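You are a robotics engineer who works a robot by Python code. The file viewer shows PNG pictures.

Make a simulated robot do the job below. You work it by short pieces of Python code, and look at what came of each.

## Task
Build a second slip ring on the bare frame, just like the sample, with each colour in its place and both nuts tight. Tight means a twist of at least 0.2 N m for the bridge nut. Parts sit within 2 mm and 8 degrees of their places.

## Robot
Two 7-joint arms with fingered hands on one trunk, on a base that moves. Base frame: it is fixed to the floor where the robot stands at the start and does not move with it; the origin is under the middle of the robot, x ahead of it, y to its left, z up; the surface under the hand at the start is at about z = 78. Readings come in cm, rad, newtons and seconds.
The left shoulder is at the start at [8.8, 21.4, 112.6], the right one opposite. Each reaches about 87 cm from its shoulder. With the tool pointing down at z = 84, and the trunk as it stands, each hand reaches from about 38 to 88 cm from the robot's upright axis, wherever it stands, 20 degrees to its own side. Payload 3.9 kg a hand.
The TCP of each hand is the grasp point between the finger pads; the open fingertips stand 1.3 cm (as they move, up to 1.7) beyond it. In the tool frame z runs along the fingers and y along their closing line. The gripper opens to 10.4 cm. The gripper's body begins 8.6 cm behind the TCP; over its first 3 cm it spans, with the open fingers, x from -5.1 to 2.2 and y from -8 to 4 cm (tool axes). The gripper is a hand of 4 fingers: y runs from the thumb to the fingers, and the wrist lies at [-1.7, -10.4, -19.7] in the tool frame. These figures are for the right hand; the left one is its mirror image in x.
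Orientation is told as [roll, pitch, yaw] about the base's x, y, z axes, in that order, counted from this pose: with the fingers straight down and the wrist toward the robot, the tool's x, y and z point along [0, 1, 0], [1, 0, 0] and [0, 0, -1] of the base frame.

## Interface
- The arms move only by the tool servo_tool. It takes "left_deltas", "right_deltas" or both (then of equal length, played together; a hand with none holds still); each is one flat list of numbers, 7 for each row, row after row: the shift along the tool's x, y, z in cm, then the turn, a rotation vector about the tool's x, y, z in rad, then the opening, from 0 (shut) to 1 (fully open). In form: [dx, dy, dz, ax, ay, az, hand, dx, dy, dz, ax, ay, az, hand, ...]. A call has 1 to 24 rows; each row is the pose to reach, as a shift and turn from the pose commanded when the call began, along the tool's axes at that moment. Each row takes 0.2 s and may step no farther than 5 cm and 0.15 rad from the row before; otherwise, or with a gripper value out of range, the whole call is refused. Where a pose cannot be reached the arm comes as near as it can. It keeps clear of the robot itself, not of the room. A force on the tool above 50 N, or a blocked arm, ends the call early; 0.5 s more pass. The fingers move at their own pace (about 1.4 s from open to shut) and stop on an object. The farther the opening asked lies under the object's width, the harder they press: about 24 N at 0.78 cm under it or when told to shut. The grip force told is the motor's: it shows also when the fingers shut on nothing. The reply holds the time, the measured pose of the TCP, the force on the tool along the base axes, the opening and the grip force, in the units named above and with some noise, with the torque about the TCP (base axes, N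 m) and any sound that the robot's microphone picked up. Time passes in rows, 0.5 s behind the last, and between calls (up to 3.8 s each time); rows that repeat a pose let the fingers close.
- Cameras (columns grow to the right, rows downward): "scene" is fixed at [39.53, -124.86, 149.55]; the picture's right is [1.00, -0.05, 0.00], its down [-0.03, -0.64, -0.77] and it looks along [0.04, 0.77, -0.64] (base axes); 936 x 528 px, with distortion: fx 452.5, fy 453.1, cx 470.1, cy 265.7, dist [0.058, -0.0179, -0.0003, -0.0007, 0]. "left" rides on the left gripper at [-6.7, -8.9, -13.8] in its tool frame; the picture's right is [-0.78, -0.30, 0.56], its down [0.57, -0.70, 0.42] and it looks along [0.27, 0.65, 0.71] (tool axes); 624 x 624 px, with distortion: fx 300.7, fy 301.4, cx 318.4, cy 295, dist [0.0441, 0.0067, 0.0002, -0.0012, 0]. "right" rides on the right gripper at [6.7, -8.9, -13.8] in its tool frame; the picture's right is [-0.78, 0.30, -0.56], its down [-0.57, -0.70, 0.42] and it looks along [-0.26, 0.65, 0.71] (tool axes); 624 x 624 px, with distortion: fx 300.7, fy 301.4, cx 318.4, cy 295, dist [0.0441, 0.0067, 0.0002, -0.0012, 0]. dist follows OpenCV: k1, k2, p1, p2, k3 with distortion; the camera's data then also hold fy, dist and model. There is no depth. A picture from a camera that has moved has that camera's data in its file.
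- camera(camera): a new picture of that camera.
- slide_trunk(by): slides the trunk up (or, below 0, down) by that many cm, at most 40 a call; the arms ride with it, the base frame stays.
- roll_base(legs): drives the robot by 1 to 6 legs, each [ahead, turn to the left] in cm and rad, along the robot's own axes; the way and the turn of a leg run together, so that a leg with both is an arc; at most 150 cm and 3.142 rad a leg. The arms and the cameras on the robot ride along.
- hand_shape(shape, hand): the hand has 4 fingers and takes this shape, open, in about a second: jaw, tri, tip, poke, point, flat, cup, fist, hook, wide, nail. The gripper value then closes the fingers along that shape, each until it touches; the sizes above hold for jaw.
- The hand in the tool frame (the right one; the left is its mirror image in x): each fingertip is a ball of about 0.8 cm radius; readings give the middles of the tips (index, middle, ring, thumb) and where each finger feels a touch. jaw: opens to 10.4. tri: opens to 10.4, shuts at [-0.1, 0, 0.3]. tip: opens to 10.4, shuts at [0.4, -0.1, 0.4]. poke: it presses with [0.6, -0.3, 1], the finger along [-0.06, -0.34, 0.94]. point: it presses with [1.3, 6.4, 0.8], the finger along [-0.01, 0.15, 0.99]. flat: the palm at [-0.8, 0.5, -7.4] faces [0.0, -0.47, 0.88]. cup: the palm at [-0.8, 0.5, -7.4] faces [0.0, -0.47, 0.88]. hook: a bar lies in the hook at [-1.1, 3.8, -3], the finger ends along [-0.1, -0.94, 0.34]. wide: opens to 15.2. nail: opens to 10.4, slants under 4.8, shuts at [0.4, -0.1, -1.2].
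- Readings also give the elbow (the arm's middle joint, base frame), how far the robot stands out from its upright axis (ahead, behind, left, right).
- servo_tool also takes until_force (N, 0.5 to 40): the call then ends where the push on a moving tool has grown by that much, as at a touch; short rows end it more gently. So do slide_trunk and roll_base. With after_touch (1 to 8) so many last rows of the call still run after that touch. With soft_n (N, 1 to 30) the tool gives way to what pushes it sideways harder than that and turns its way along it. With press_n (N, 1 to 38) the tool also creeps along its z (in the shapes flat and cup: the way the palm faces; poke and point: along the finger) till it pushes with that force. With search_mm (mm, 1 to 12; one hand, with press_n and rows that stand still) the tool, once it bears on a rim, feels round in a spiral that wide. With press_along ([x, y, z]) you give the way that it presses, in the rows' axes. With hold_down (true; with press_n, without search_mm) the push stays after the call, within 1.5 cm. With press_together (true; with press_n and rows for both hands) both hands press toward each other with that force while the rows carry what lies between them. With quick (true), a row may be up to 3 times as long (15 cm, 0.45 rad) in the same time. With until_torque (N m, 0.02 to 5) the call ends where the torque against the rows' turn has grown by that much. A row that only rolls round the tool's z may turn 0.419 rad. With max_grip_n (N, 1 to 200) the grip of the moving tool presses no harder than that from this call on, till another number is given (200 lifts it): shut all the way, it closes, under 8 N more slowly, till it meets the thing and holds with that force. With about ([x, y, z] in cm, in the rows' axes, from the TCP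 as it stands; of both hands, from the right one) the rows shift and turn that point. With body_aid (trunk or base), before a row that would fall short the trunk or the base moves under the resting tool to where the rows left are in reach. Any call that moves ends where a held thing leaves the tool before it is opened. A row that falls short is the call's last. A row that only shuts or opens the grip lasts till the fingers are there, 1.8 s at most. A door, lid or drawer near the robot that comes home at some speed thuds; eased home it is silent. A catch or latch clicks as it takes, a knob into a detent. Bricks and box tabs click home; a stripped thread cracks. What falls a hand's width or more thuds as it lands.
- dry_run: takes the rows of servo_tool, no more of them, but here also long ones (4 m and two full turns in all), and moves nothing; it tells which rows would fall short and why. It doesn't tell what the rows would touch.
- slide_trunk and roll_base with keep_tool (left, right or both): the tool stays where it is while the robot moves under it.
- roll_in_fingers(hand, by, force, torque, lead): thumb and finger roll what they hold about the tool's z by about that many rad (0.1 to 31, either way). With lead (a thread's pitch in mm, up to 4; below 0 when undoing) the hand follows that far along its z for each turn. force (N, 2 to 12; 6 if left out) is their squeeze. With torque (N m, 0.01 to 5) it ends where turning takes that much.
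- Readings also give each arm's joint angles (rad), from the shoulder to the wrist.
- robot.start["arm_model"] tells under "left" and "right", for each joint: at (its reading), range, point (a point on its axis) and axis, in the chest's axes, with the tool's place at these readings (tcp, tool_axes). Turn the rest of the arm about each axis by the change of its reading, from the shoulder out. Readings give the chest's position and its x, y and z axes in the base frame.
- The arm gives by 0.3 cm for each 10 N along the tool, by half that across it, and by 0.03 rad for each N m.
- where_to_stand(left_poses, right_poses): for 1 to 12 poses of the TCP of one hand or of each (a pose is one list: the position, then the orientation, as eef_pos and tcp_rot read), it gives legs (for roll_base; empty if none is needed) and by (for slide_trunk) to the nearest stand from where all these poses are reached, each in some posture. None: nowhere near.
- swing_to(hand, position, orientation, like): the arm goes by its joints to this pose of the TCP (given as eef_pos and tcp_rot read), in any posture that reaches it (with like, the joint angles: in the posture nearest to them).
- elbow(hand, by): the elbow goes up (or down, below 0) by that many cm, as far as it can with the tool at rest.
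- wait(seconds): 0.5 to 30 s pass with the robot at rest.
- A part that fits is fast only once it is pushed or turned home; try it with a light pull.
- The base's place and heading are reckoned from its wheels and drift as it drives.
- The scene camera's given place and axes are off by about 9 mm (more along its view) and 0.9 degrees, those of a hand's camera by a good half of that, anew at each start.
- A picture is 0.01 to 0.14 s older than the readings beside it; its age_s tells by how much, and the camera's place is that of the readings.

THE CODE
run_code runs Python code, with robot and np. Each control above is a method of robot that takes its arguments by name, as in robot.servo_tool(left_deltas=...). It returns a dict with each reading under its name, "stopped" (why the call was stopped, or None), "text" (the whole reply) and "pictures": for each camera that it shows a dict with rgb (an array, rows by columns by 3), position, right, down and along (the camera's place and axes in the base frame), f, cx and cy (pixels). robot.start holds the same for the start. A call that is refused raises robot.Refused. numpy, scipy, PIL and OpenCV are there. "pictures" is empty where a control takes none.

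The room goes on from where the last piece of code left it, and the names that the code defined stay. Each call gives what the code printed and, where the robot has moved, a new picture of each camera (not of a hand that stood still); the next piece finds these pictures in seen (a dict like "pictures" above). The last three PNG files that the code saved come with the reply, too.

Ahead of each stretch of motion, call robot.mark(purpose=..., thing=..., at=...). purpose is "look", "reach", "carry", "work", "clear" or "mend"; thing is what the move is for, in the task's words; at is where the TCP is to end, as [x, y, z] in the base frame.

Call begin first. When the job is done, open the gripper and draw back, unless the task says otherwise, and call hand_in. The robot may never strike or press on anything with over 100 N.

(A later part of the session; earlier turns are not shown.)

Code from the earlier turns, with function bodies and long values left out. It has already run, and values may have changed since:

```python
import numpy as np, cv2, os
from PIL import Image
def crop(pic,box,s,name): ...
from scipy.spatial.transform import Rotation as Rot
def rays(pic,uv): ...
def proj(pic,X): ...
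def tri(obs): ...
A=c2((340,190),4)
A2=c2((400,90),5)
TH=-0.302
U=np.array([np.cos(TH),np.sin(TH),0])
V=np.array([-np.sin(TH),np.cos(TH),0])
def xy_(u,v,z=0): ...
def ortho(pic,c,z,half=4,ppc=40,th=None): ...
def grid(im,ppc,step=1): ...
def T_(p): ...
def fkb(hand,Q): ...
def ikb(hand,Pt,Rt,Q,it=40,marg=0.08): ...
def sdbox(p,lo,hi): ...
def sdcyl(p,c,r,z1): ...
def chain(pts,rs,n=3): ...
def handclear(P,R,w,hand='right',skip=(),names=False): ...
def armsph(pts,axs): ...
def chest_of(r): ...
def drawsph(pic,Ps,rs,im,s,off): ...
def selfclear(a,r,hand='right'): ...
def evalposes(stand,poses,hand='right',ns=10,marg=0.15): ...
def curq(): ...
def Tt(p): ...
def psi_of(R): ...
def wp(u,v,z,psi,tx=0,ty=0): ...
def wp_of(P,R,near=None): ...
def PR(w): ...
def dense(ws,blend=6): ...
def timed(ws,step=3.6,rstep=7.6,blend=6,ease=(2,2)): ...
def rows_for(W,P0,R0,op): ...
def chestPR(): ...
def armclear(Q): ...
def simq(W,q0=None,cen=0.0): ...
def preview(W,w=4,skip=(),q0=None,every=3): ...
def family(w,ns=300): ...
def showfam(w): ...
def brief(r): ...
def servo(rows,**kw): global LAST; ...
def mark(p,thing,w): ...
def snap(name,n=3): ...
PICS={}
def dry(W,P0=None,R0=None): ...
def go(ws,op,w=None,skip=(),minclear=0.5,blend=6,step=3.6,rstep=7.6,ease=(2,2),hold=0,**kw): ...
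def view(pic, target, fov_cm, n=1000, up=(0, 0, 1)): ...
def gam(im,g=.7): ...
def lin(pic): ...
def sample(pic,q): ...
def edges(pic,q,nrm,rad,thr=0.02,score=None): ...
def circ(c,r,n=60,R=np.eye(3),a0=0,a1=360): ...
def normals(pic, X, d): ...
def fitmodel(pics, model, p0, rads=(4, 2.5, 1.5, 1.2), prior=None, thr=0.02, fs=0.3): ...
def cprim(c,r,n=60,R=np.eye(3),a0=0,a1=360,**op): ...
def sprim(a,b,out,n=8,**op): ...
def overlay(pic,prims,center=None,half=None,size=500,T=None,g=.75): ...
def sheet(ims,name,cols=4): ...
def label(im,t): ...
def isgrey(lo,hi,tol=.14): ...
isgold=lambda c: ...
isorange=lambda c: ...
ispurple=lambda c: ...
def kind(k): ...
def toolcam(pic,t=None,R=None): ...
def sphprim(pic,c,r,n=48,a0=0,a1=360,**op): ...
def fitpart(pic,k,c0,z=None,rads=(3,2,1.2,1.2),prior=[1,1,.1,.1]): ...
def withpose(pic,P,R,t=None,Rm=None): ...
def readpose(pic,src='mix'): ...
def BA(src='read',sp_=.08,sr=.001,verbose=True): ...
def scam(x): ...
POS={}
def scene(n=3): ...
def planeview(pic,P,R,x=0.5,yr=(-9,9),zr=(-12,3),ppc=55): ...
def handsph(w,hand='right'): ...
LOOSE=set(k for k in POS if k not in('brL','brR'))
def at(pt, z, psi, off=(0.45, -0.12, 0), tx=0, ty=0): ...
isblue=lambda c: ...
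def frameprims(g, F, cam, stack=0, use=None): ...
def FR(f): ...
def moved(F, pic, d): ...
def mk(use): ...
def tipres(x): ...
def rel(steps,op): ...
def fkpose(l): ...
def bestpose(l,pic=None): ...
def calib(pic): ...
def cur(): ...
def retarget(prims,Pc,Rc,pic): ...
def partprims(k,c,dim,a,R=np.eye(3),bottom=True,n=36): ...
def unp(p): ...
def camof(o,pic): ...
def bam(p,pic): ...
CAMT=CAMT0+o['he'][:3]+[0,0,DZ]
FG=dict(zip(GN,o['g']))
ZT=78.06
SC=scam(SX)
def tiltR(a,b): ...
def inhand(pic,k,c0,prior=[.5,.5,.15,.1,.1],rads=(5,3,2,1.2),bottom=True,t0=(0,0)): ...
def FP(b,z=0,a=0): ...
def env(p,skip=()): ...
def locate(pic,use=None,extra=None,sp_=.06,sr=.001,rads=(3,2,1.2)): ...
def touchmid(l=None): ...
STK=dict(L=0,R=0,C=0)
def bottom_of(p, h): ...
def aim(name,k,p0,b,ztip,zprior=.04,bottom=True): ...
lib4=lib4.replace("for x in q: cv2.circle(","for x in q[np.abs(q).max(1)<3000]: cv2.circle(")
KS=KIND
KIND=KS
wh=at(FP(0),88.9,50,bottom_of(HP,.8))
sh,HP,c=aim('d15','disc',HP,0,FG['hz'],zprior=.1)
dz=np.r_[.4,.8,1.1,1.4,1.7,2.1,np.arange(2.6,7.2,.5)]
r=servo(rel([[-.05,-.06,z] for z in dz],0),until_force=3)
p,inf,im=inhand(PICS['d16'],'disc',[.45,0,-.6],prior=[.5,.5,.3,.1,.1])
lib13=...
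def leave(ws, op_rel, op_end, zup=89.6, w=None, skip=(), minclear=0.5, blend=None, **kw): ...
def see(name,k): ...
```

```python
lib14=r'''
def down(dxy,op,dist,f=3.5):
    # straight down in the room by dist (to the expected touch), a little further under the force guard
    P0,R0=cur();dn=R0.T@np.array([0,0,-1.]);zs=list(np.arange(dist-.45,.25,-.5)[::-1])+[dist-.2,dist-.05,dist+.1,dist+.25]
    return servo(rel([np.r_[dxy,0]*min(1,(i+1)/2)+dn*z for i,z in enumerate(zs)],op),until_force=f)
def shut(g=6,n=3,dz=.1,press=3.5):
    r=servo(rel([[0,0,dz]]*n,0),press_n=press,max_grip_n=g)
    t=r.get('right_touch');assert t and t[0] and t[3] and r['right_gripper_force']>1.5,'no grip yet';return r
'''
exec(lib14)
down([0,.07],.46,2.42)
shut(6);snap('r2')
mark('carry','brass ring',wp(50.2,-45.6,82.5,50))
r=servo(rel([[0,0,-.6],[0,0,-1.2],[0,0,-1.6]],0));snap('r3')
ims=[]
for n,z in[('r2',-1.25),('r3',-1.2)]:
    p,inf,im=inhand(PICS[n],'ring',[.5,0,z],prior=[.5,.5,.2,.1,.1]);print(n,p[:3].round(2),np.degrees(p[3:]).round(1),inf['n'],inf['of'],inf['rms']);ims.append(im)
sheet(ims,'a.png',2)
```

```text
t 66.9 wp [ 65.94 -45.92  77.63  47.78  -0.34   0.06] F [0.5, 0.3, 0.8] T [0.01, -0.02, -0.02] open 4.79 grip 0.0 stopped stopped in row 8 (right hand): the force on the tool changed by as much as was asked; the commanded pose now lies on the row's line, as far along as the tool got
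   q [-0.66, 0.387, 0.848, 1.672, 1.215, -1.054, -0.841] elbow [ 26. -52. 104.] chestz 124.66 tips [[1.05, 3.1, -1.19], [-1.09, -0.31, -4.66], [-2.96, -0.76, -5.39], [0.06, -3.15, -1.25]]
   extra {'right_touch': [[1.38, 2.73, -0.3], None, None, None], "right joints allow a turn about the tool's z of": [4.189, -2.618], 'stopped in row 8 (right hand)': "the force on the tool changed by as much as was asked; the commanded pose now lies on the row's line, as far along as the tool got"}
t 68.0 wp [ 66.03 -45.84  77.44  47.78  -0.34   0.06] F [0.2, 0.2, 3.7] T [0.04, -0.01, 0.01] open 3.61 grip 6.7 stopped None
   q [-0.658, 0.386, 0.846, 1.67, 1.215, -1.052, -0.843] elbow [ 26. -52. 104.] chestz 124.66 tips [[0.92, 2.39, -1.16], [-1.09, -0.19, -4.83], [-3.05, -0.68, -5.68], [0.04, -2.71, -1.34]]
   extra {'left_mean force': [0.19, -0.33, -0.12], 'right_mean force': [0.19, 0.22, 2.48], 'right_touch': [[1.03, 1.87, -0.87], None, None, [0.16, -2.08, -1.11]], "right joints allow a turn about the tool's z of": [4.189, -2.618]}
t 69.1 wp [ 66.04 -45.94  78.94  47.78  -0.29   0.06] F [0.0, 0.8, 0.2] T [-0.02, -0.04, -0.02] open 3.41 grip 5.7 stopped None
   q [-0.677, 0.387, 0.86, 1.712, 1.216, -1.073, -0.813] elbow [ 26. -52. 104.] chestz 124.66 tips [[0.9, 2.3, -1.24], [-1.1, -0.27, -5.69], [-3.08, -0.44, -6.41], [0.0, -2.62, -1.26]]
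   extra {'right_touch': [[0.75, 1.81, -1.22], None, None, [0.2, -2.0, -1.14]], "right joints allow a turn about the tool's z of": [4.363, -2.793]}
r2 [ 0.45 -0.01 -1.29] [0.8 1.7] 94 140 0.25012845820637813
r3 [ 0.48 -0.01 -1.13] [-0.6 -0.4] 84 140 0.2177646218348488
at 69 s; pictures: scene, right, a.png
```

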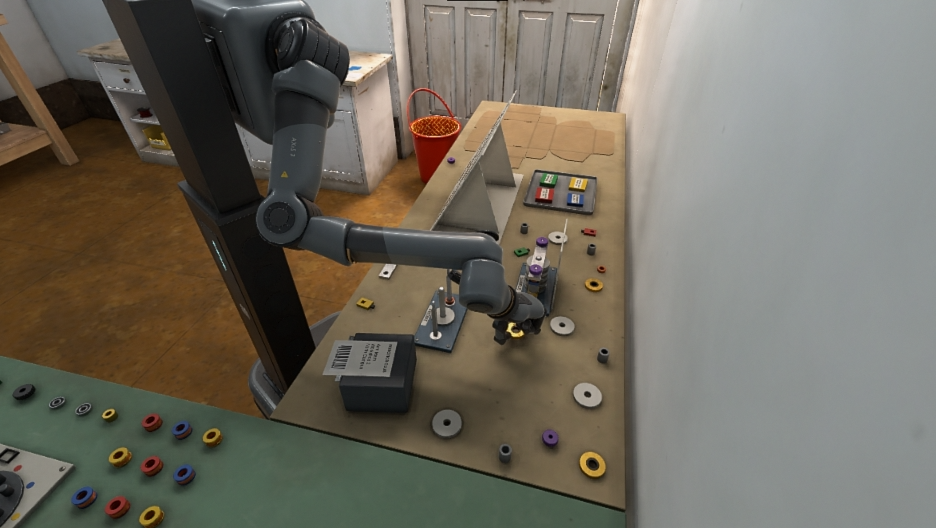

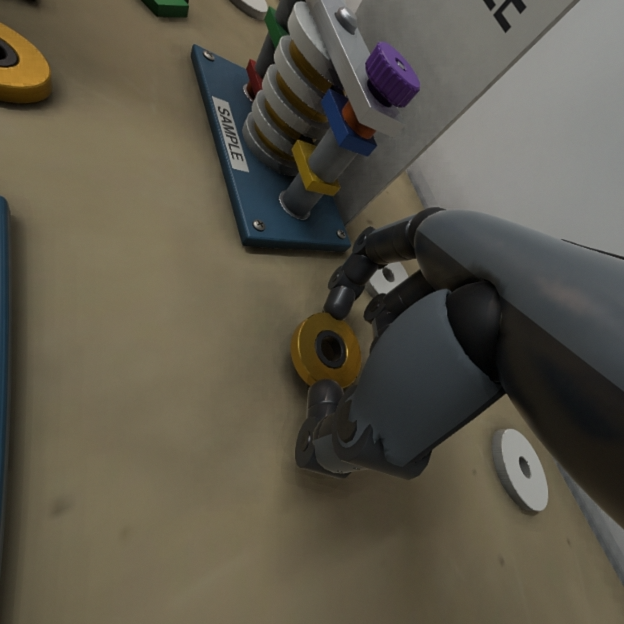

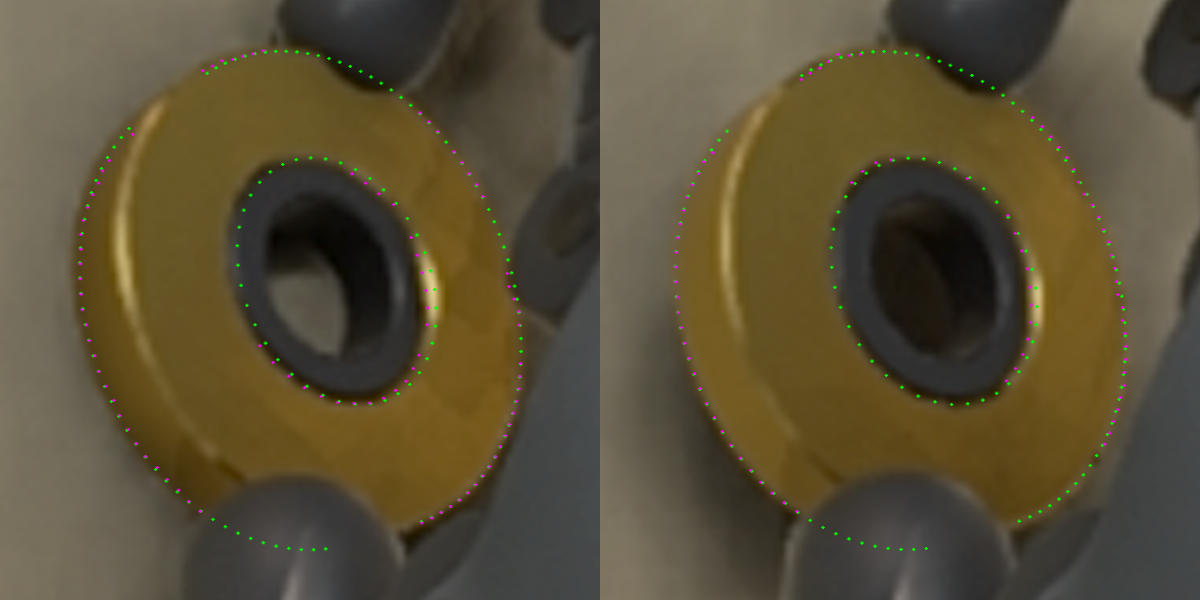

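```python
KIND['ring'].update(col=lambda c:(c[:,0]>.17)&(c[:,2]<.55*c[:,0])&(c[:,1]>.55*c[:,0]),si=[1,.3,-1.3],r=1.99,ri=1.0)
KIND['orr'].update(col=lambda c:(c[:,0]>.15)&(c[:,1]<.68*c[:,0]))
LOOSE.discard('ring3');HP=np.array([.5,-.04,-1.2,0,0])
wh=at(FP(0),88.9,50,bottom_of(HP,.8))
r=go([wp(63,-46,90,48),wp(54,-45.7,89.8,50),wh],0,w=3.6,blend=[8,3],skip=['table'])
assert not r['stopped']
sh,HP,c=aim('r4','ring',HP,0,FG['hz'],zprior=.06)
```

```text
rows 9 clear (np.float64(1.7), 'frame') every row is in reach
t 71.3 wp [ 50.35 -45.77  88.52  49.96   0.11  -0.06] F [0.2, -0.2, -0.2] T [-0.01, -0.01, 0.05] open 3.39 grip 6.3 stopped None
   q [-1.051, -0.03, 0.955, 2.356, 1.299, -1.216, -0.791] elbow [ 10. -51. 109.] chestz 124.71 tips [[0.9, 2.3, -1.24], [-1.1, -0.27, -5.69], [-3.08, -0.44, -6.41], [0.0, -2.62, -1.26]]
   extra {'right_touch': [[0.77, 1.76, -1.2], None, None, [0.16, -2.01, -1.13]], "right joints allow a turn about the tool's z of": [0.175, -3.142]}
   arm clear [np.float64(14.96742574798607), 'frame']
locate r4 [-0.1   0.06  0.02] [ 0.0005  0.0002 -0.0002] 206 0.24
part [ 0.55 -0.08 -1.19] [-0.5  1.8] 67 0.24 under [ 0.57 -0.07 -0.39] tip [0.54 0.11 0.95] shift [-0.03  0.19  1.34] touch [[0.77, 1.76, -1.2], None, None, [0.16, -2.01, -1.13]]
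at 71 s; pictures: scene, right, a.png
```

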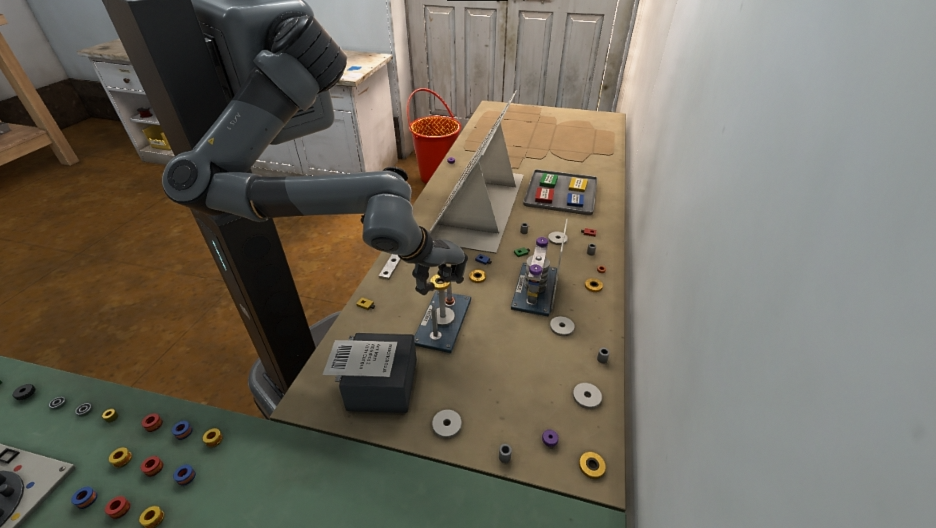

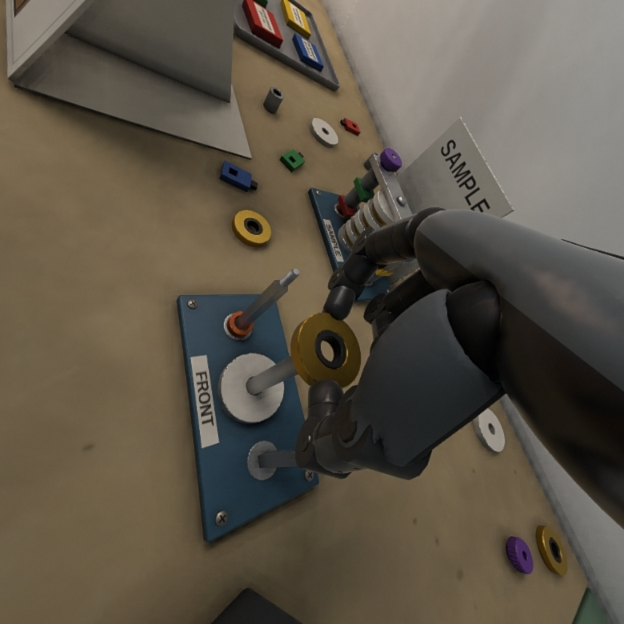

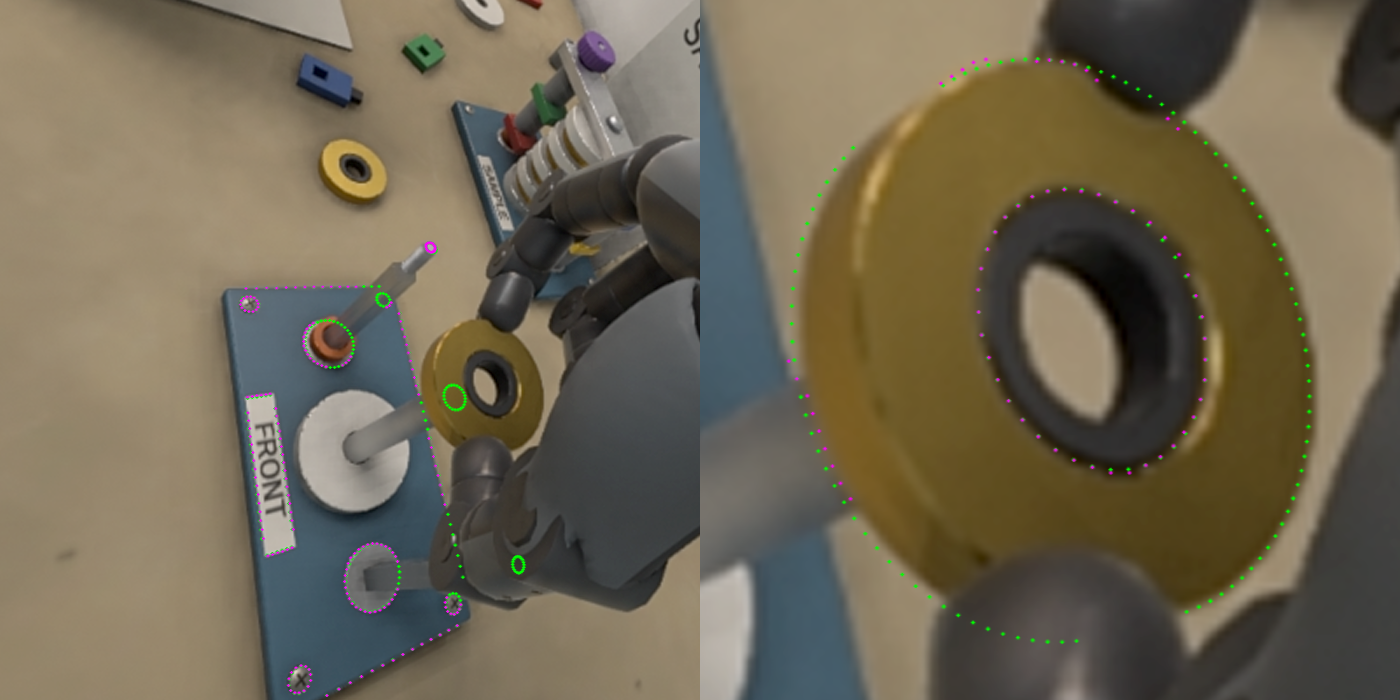

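```python
def slide(dxy,gap,depth,f=3):
    dz=list(np.arange(gap-.15,.2,-.45)[::-1])+[gap+.15,gap+.45,gap+.85];z=dz[-1]
    n=int(np.ceil((depth-z)/.5));dz+=list(np.linspace(z,depth,n+1)[1:])
    P0,R0=cur();dn=R0.T@np.array([0,0,-1.])
    return servo(rel([np.r_[dxy,0]+dn*z for z in dz],0),until_force=f)
r=slide([-.03,.17],1.34,7.1)
snap('r5');crop(PICS['r5'],(200,250,420,500),3,'a.png')
```

```text
t 74.3 wp [ 50.43 -45.48  83.96  49.85   0.11   0.11] F [-0.9, 0.0, -0.9] T [-0.03, 0.0, 0.0] open 3.26 grip 6.2 stopped stopped in row 13 (right hand): the force on the tool changed by as much as was asked; the commanded pose now lies on the row's line, as far along as the tool got
   q [-1.033, -0.017, 0.853, 2.258, 1.246, -1.122, -0.846] elbow [ 10. -52. 108.] chestz 124.59 tips [[0.9, 2.3, -1.24], [-1.15, -0.29, -5.72], [-3.04, -0.4, -6.32], [0.0, -2.62, -1.26]]
   extra {'right_touch': [[0.7, 1.81, -0.98], None, None, [0.15, -2.22, -0.54]], "right joints allow a turn about the tool's z of": [0.175, -3.316], 'stopped in row 13 (right hand)': "the force on the tool changed by as much as was asked; the commanded pose now lies on the row's line, as far along as the tool got"}
at 74 s; pictures: scene, right, a.png
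```

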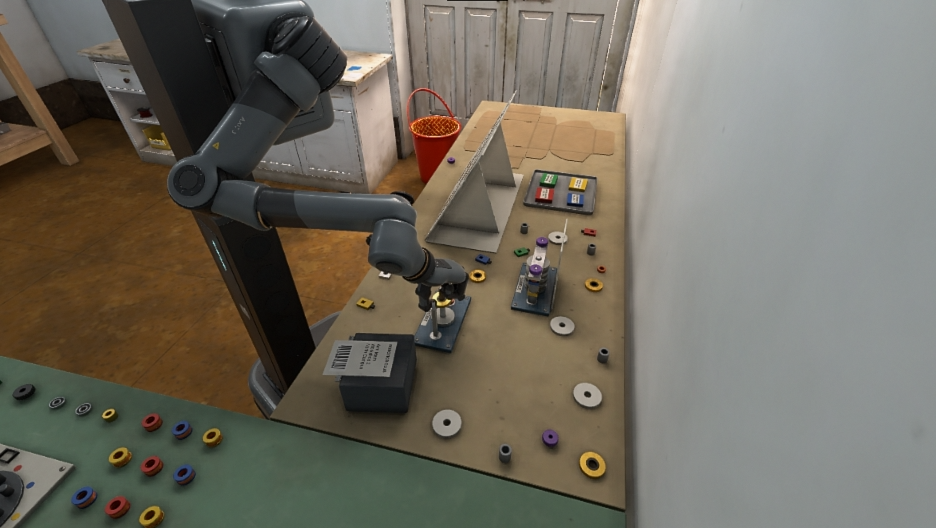

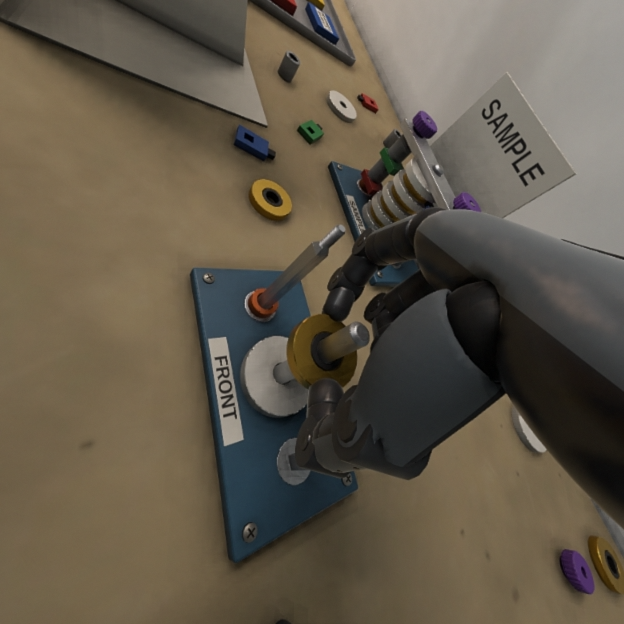

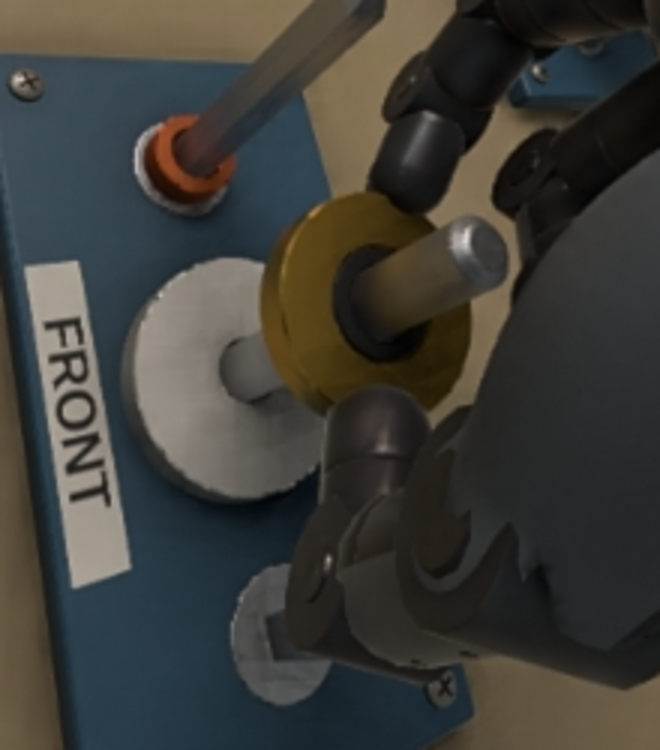

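```python
def wallview(pic,u0,vr=(-75,0),zr=(80,100),ppc=8):
    vs=np.arange(vr[1],vr[0],-1/ppc);zs=np.arange(zr[1],zr[0],-1/ppc)
    X=(u0+.0138*(vs+75))[None,:,None]*U+vs[None,:,None]*V+zs[:,None,None]*np.array([0,0,1.])
    q=proj(pic,X.reshape(-1,3)).reshape(len(zs),len(vs),2).astype(np.float32)
    g=pic['rgb'].astype(np.float32);im=cv2.remap(g,q[...,0],q[...,1],cv2.INTER_LINEAR)
    m=(im.mean(2)>95)&(np.abs(im[...,0]-im[...,2])<22)&(((X-pic['position'])@pic['along'])>3)
    m=cv2.erode(m.astype(np.uint8),np.ones((21,21)))>0
    l=np.log(im.mean(2)+1);hp=cv2.GaussianBlur(l,(0,0),1.5)-cv2.GaussianBlur(l,(0,0),5)
    return np.clip(hp,-.01,.01),m
ws=[calib(PICS[n]) for n in['s1','d1','d8','r1','s0','s2']]+[SC]
for u0 in np.arange(86,91.1,.5):
    H=[wallview(p,u0) for p in ws];sc=[]
    for i,j in[(0,1),(0,2),(1,3),(0,4),(4,1),(5,1),(5,0)]:
        m=H[i][1]&H[j][1];sc.append(np.corrcoef(H[i][0][m],H[j][0][m])[0,1] if m.sum()>500 else 0)
    print(u0,np.round(sc,2),round(np.mean(sc),3))
H=[wallview(p,88) for p in ws]
Image.fromarray(np.vstack([((h*m)*12000+128).astype(np.uint8) for h,m in H])).save('a.png')
ims=[]
for n in['d1','s2']:
    c=calib(PICS[n]);ims.append(grid(ortho(c,xy_(85,-62),ZT,10,35),35,1))
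sheet(ims,'b.png',2)
```

```text
86.0 [0.02 0.07 0.37 0.23 0.05 0.6  0.16] 0.214
86.5 [0.1  0.08 0.37 0.3  0.08 0.63 0.29] 0.265
87.0 [ 0.23  0.17  0.35  0.4  -0.03  0.49  0.36] 0.282
87.5 [0.34 0.3  0.38 0.63 0.18 0.29 0.37] 0.354
88.0 [0.44 0.41 0.4  0.71 0.54 0.1  0.4 ] 0.428
88.5 [0.5  0.53 0.42 0.74 0.61 0.38 0.47] 0.521
89.0 [0.41 0.5  0.41 0.74 0.48 0.37 0.48] 0.486
89.5 [0.24 0.37 0.39 0.66 0.3  0.4  0.46] 0.403
90.0 [0.22 0.3  0.41 0.41 0.21 0.37 0.4 ] 0.331
90.5 [0.14 0.16 0.38 0.3  0.2  0.33 0.32] 0.26
91.0 [0.08 0.03 0.36 0.3  0.17 0.24 0.25] 0.204
at 74 s; pictures: a.png, b.png
```

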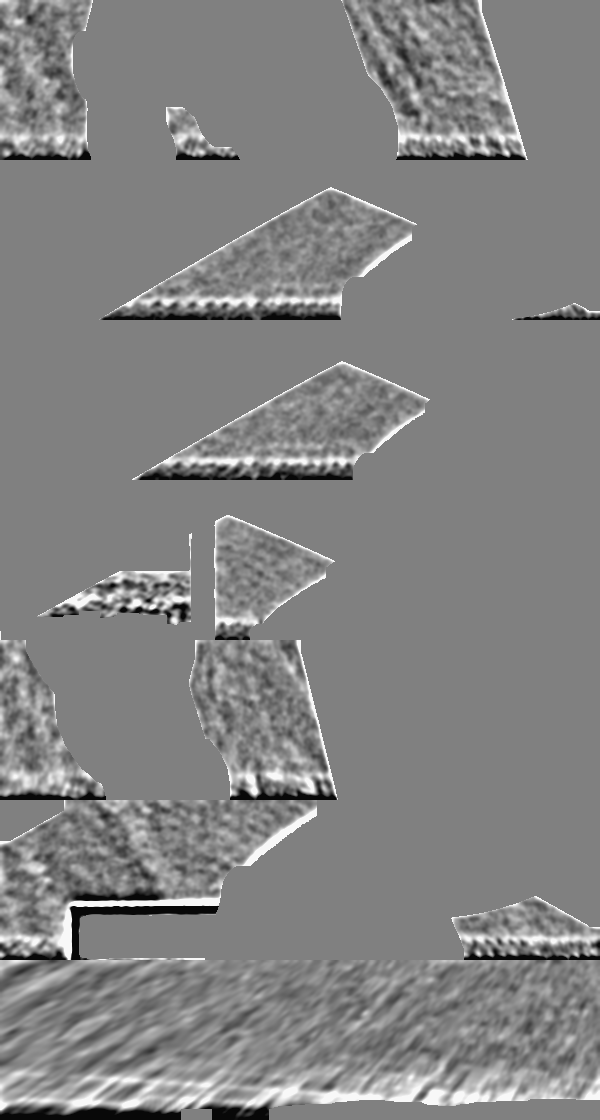

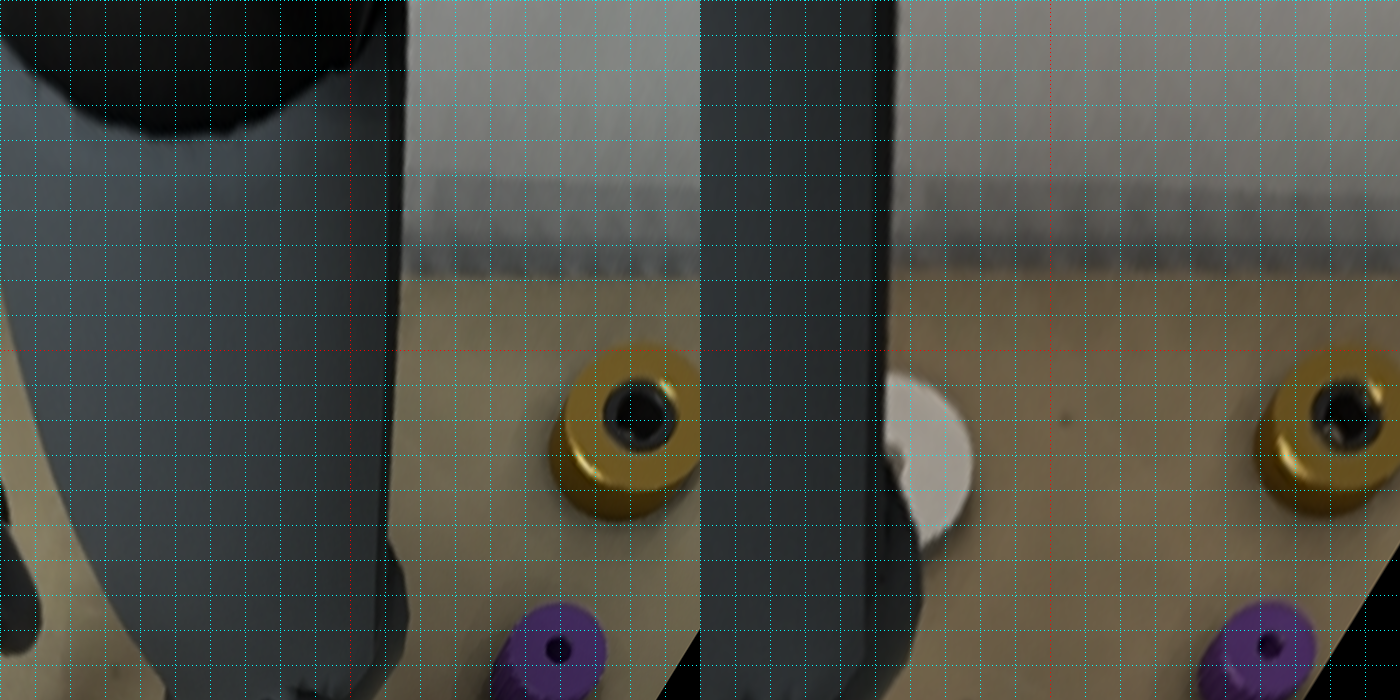

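```python
def onx(pic,uv,x):
    tc=toolcam(pic);d=rays(tc,uv)[0];return (CAMT+d*(x-CAMT[0])/d[0]).round(2)
sheet([gam(cv2.resize(PICS[n]['rgb'][200:500,275:435],None,fx=3.5,fy=3.5,interpolation=cv2.INTER_CUBIC),.5) for n in['r1','s2','s9']],'a.png',3)
K_={n:calib(PICS[n]) for n in['s0','s1','s2','s9','s10','s11','d15','d16','r1','r3','r5','s3']}
for n,o in dict(signTopNear=[(SC,A2(410,310)),(K_['s1'],(129,222))],signTopFar=[(SC,A2(580,0)),(K_['s0'],(141,114))],
   cardL=[(SC,A(907,117)),(K_['s2'],(365,111)),(K_['d16'],(538,44)),(K_['s10'],(515,100))],cardR=[(SC,A(886,245)),(K_['d16'],(616,147)),(K_['s10'],(591,212))],
   signbase=[(SC,A(626,250)),(K_['s2'],(129,164)),(K_['s9'],(245,193))],signfoot=[(SC,(426,241)),(K_['s9'],(0,153))],strut=[(SC,A(635,170)),(K_['s9'],(218,130)),(K_['s2'],(100,96))]).items():
    X_,e=tri(o);print(n,Tt(X_).round(2),e)
ims=[]
for k,n in[('blu','s2'),('blu','s9'),('grn','s1'),('grn','s0'),('red','s0'),('red','s1')]:
    ims.append(grid(ortho(K_[n],xy_(*POS[k]),78.86,4,50),50))
ims.append(grid(ortho(SC,xy_(*POS['yel']),78.86,4,50),50))
sheet(ims,'b.png',4)
```

```text
signTopNear [ 52.13 -19.94 105.5 ] [array([-0.2,  0.1]), array([ 1. , -0.5])]
signTopFar [ 52.68  22.55 104.56] [array([ 0.4, -0.2]), array([-1.2,  0. ])]
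cardL [ 72.28 -24.7   94.59] [array([ 0.2, -0.4]), array([-1.4, -0. ]), array([0.2, 0.7]), array([0.6, 0.5])]
cardR [ 72.16 -36.39  94.59] [array([-0.1, -0. ]), array([-0.5,  0.8]), array([ 0.4, -0.7])]
signbase [ 56.38 -19.46  78.36] [array([ 0., -0.]), array([-0.2,  1.3]), array([ 0.2, -1.1])]
signfoot [ 38.27 -20.65  79.68] [array([ 0.6, -0.6]), array([-2. ,  2.7])]
strut [ 55.38 -11.54  78.85] [array([-0. ,  0.2]), array([ 0.1, -0.3]), array([-0.1, -0.2])]
at 74 s; pictures: a.png, b.png
```

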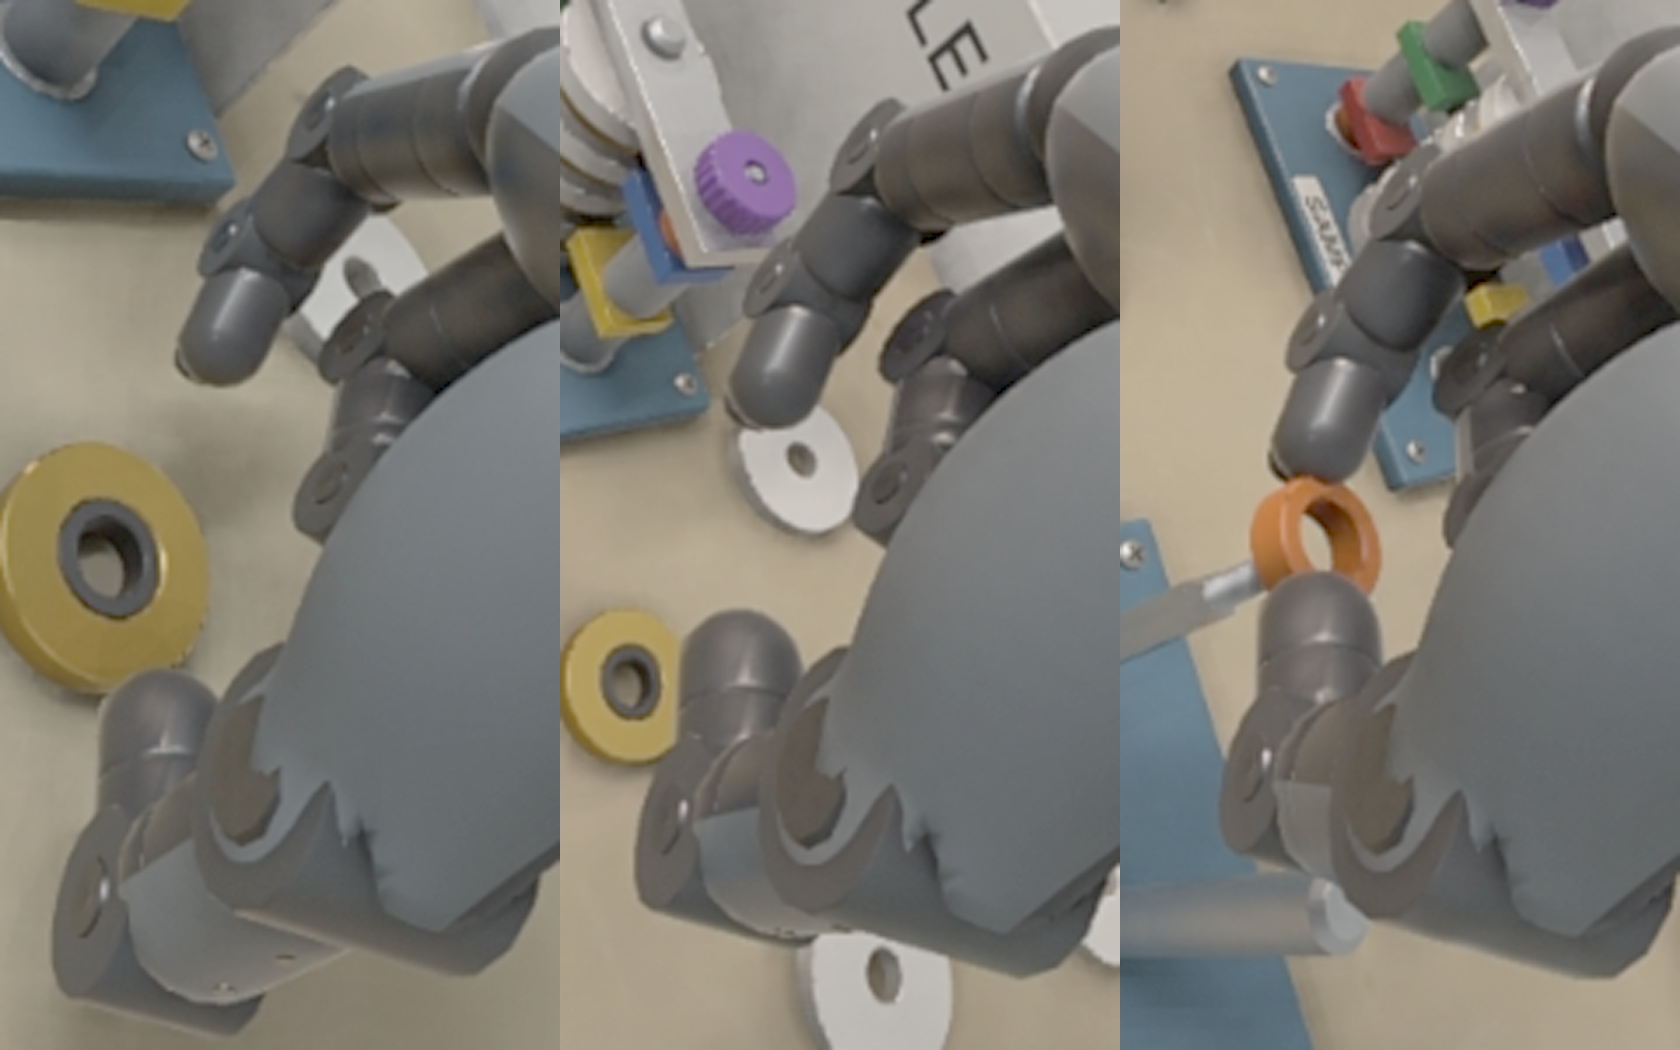

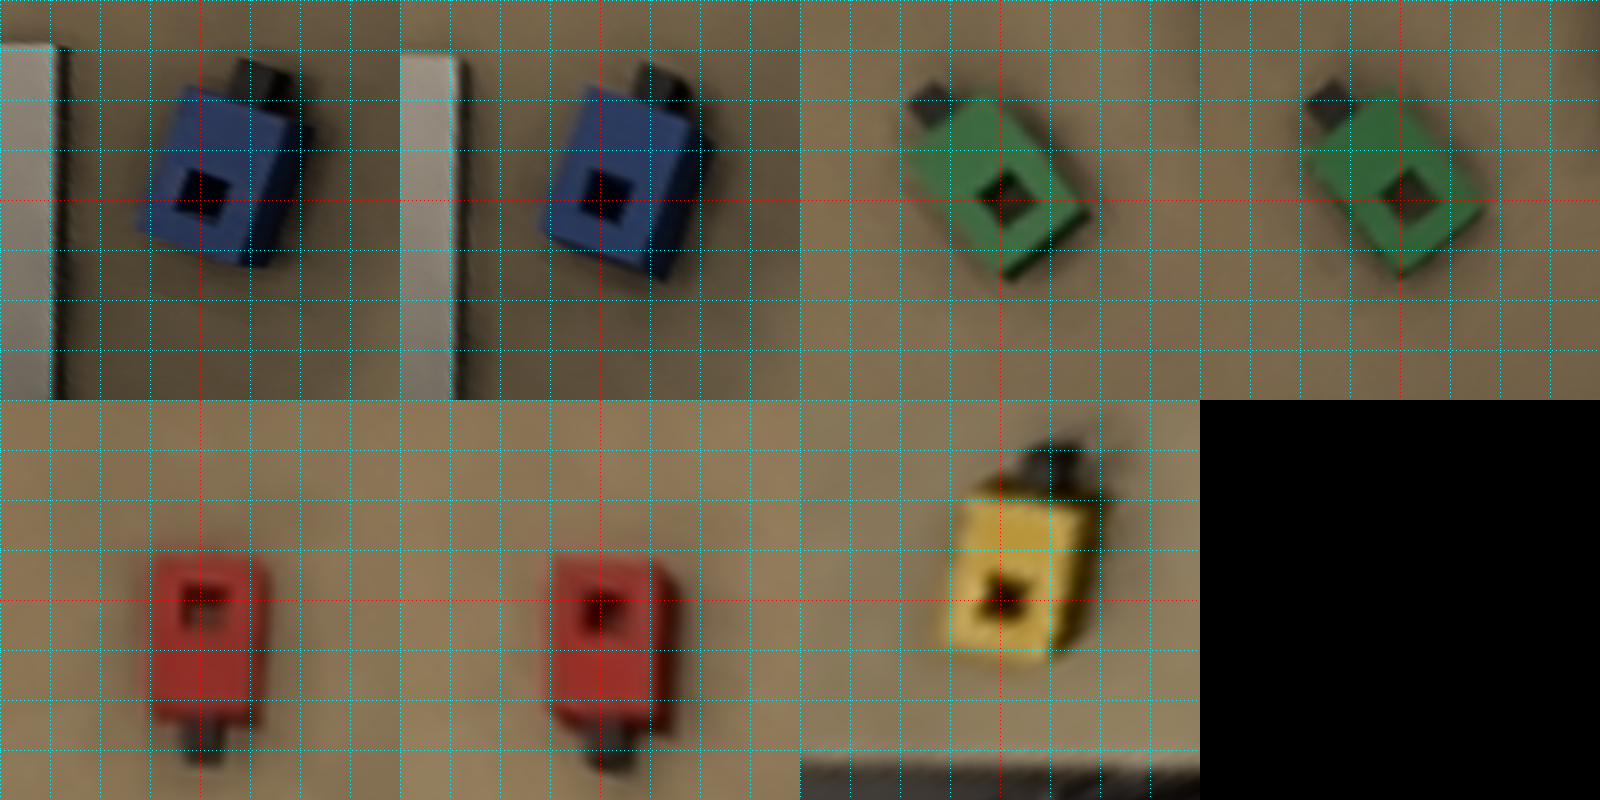

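```python
f=lambda x,y,i:(275+(x-560*i+.5)/3.5-.5,200+(y+.5)/3.5-.5)
for i,(n,pts) in enumerate([('r1',[(320,115),(226,235),(88,900),(245,790),(352,335),(328,485)]),('s2',[(862,148),(772,275),(668,825),(808,790),(915,335),(888,487)]),('s9',[(1400,190),(1315,325),(1255,770),(1372,795),(1468,365),(1462,505)])]):
    print(n,[onx(PICS[n],f(*p,i),x).tolist() for p,x in zip(pts,[2.0,1.85,1.0,1.2,-.3,-.4])])
lib15=r'''
BD=dict(x0=-1.05,x1=2.0,hw=1.05,ho=.45,h=.8,cx=2.85,cw=.4,cz=.12)
BN=list(BD)
BCOL=dict(red=(lambda c:(c[:,0]>1.7*c[:,1])&(c[:,0]>.1),[-1,1.3,.3]),grn=(lambda c:(c[:,1]>1.2*c[:,0])&(c[:,1]>.07),[1.3,-1,0]),
 blu=(lambda c:(c[:,2]>1.35*c[:,0])&(c[:,2]>.08),[1.2,0,-1.2]),yel=(lambda c:(c[:,2]<.5*c[:,1])&(c[:,0]>.2),[-.6,-.6,1.4]))
def brushprims(k,c,R,cam,d=None,n=10,carbon=True):
    d=BD if d is None else d;col,so=BCOL[k];T=lambda *p:c+R@np.array(p,float);ex,ey,ez=R.T;v=(cam-c)@R;m=[]
    x0,x1,hw,ho,h=d['x0'],d['x1'],d['hw'],d['ho'],d['h']
    for a,b,o,vis in[((x0,-hw),(x0,hw),-ex,v[0]<x0),((x1,-hw),(x1,hw),ex,v[0]>x1),((x0,hw),(x1,hw),ey,v[1]>hw),((x0,-hw),(x1,-hw),-ey,v[1]<-hw)]:
        if vis:
            m.append(sprim(T(*a,-h),T(*b,-h),o,n,inside=col,outside=lambda c:~col(c),score=so,thr=.008,w=.7))
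            m.append(sprim(T(*a,0),T(*b,0),o,n,inside=col,outside=col,thr=.012,w=.7))
        else: m.append(sprim(T(*a,0),T(*b,0),o,n,inside=col,outside=lambda c:~col(c),score=so,thr=.01))
    for a,b,o in[((-ho,-ho),(-ho,ho),-ex),((ho,-ho),(ho,ho),ex),((-ho,ho),(ho,ho),ey),((-ho,-ho),(ho,-ho),-ey)]:
        m.append(sprim(T(*a,0),T(*b,0),o,6,outside=col,thr=.01))
    for sx,sy in[(x0,hw),(x0,-hw),(x1,hw),(x1,-hw)]:
        fx=(v[0]<x0) if sx<0 else (v[0]>x1);fy=v[1]*np.sign(sy)>hw
        if fx!=fy: m.append(sprim(T(sx,sy,0),T(sx,sy,-h),ex*np.sign(sx)+ey*np.sign(sy),4,inside=col,outside=lambda c:~col(c),score=so,thr=.008,w=.7))
    return m
def Rz(a): return Rot.from_euler('z',a).as_matrix()
def fitbrush(pics,k,pos,yaw,free=False,rads=(3,2,1.2)):
    c0=xy_(*pos);R0=Rz(TH+np.radians(yaw))
    def model(p,pic):
        d=dict(zip(BN,p[3:])) if free else BD;c=xy_(p[0],p[1],pos[2]);R=Rz(TH+p[2])
        return brushprims(k,c,R,c+R@((pic['position']-c0)@R0),d)
    p0=np.r_[pos[:2],np.radians(yaw),[BD[n] for n in BN] if free else []]
    p,inf=fitmodel(pics,model,p0,rads=rads,prior=np.r_[.5,.5,.2,[.1]*len(BN) if free else []])
    return p,inf,[overlay(q,model(p,q),size=400,T=T) for q,T in zip(pics,inf['T'])]
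'''
exec(lib15)
p,inf,ims=fitbrush([K_[n] for n in['s1','s2','s9','s10','s11','d15']],'blu',POS['blu'],-19,free=True);print(p[:2].round(2),np.degrees(p[2]),dict(zip(BN,p[3:].round(3))),inf['n'],inf['rms'])
BD.update({k:v for k,v in zip(BN[:5],p[3:8])});YAW={'blu':np.degrees(p[2])};POS['blu'][:2]=p[:2]
for k,ns,y in[('grn',['s0','s1','s2','s9'],40),('red',['s0','s1','s2'],180),('yel',[],-12)]:
    p,inf,im=fitbrush([K_[n] for n in ns] or [SC],k,POS[k],y);print(k,p[:2].round(2),np.degrees(p[2]),inf['n'],inf['rms']);ims+=im[:2];YAW[k]=np.degrees(p[2]);POS[k][:2]=p[:2]
sheet(ims,'a.png',4)
```

```text
r1 [[2.0, 6.06, -3.8], [1.85, 4.89, -1.56], [1.0, -5.5, -2.34], [1.2, -4.76, -4.95], [-0.3, 3.48, -2.76], [-0.4, 0.52, -2.89]]
s2 [[2.0, 5.39, -3.56], [1.85, 3.85, -1.6], [1.0, -4.74, -2.27], [1.2, -4.76, -4.99], [-0.3, 3.44, -2.84], [-0.4, 0.48, -2.9]]
s9 [[2.0, 4.54, -3.29], [1.85, 2.65, -1.67], [1.0, -4.17, -2.49], [1.2, -4.82, -5.07], [-0.3, 2.78, -2.84], [-0.4, 0.02, -3.31]]
[ 53.16 -22.93] -19.872246657178085 {'x0': np.float64(-1.055), 'x1': np.float64(1.982), 'hw': np.float64(1.078), 'ho': np.float64(0.456), 'h': np.float64(0.718), 'cx': np.float64(2.85), 'cw': np.float64(0.4), 'cz': np.float64(0.12)} 443 0.26116849995052205
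grn [ 62.08 -18.24] 38.9903330031994 318 0.20676291958404389
red [79.43 -4.98] 177.6161429333785 249 0.19651520431434352
yel [ 31.13 -44.55] -12.159312207574168 65 0.2264641048302728
at 74 s; pictures: a.png
```

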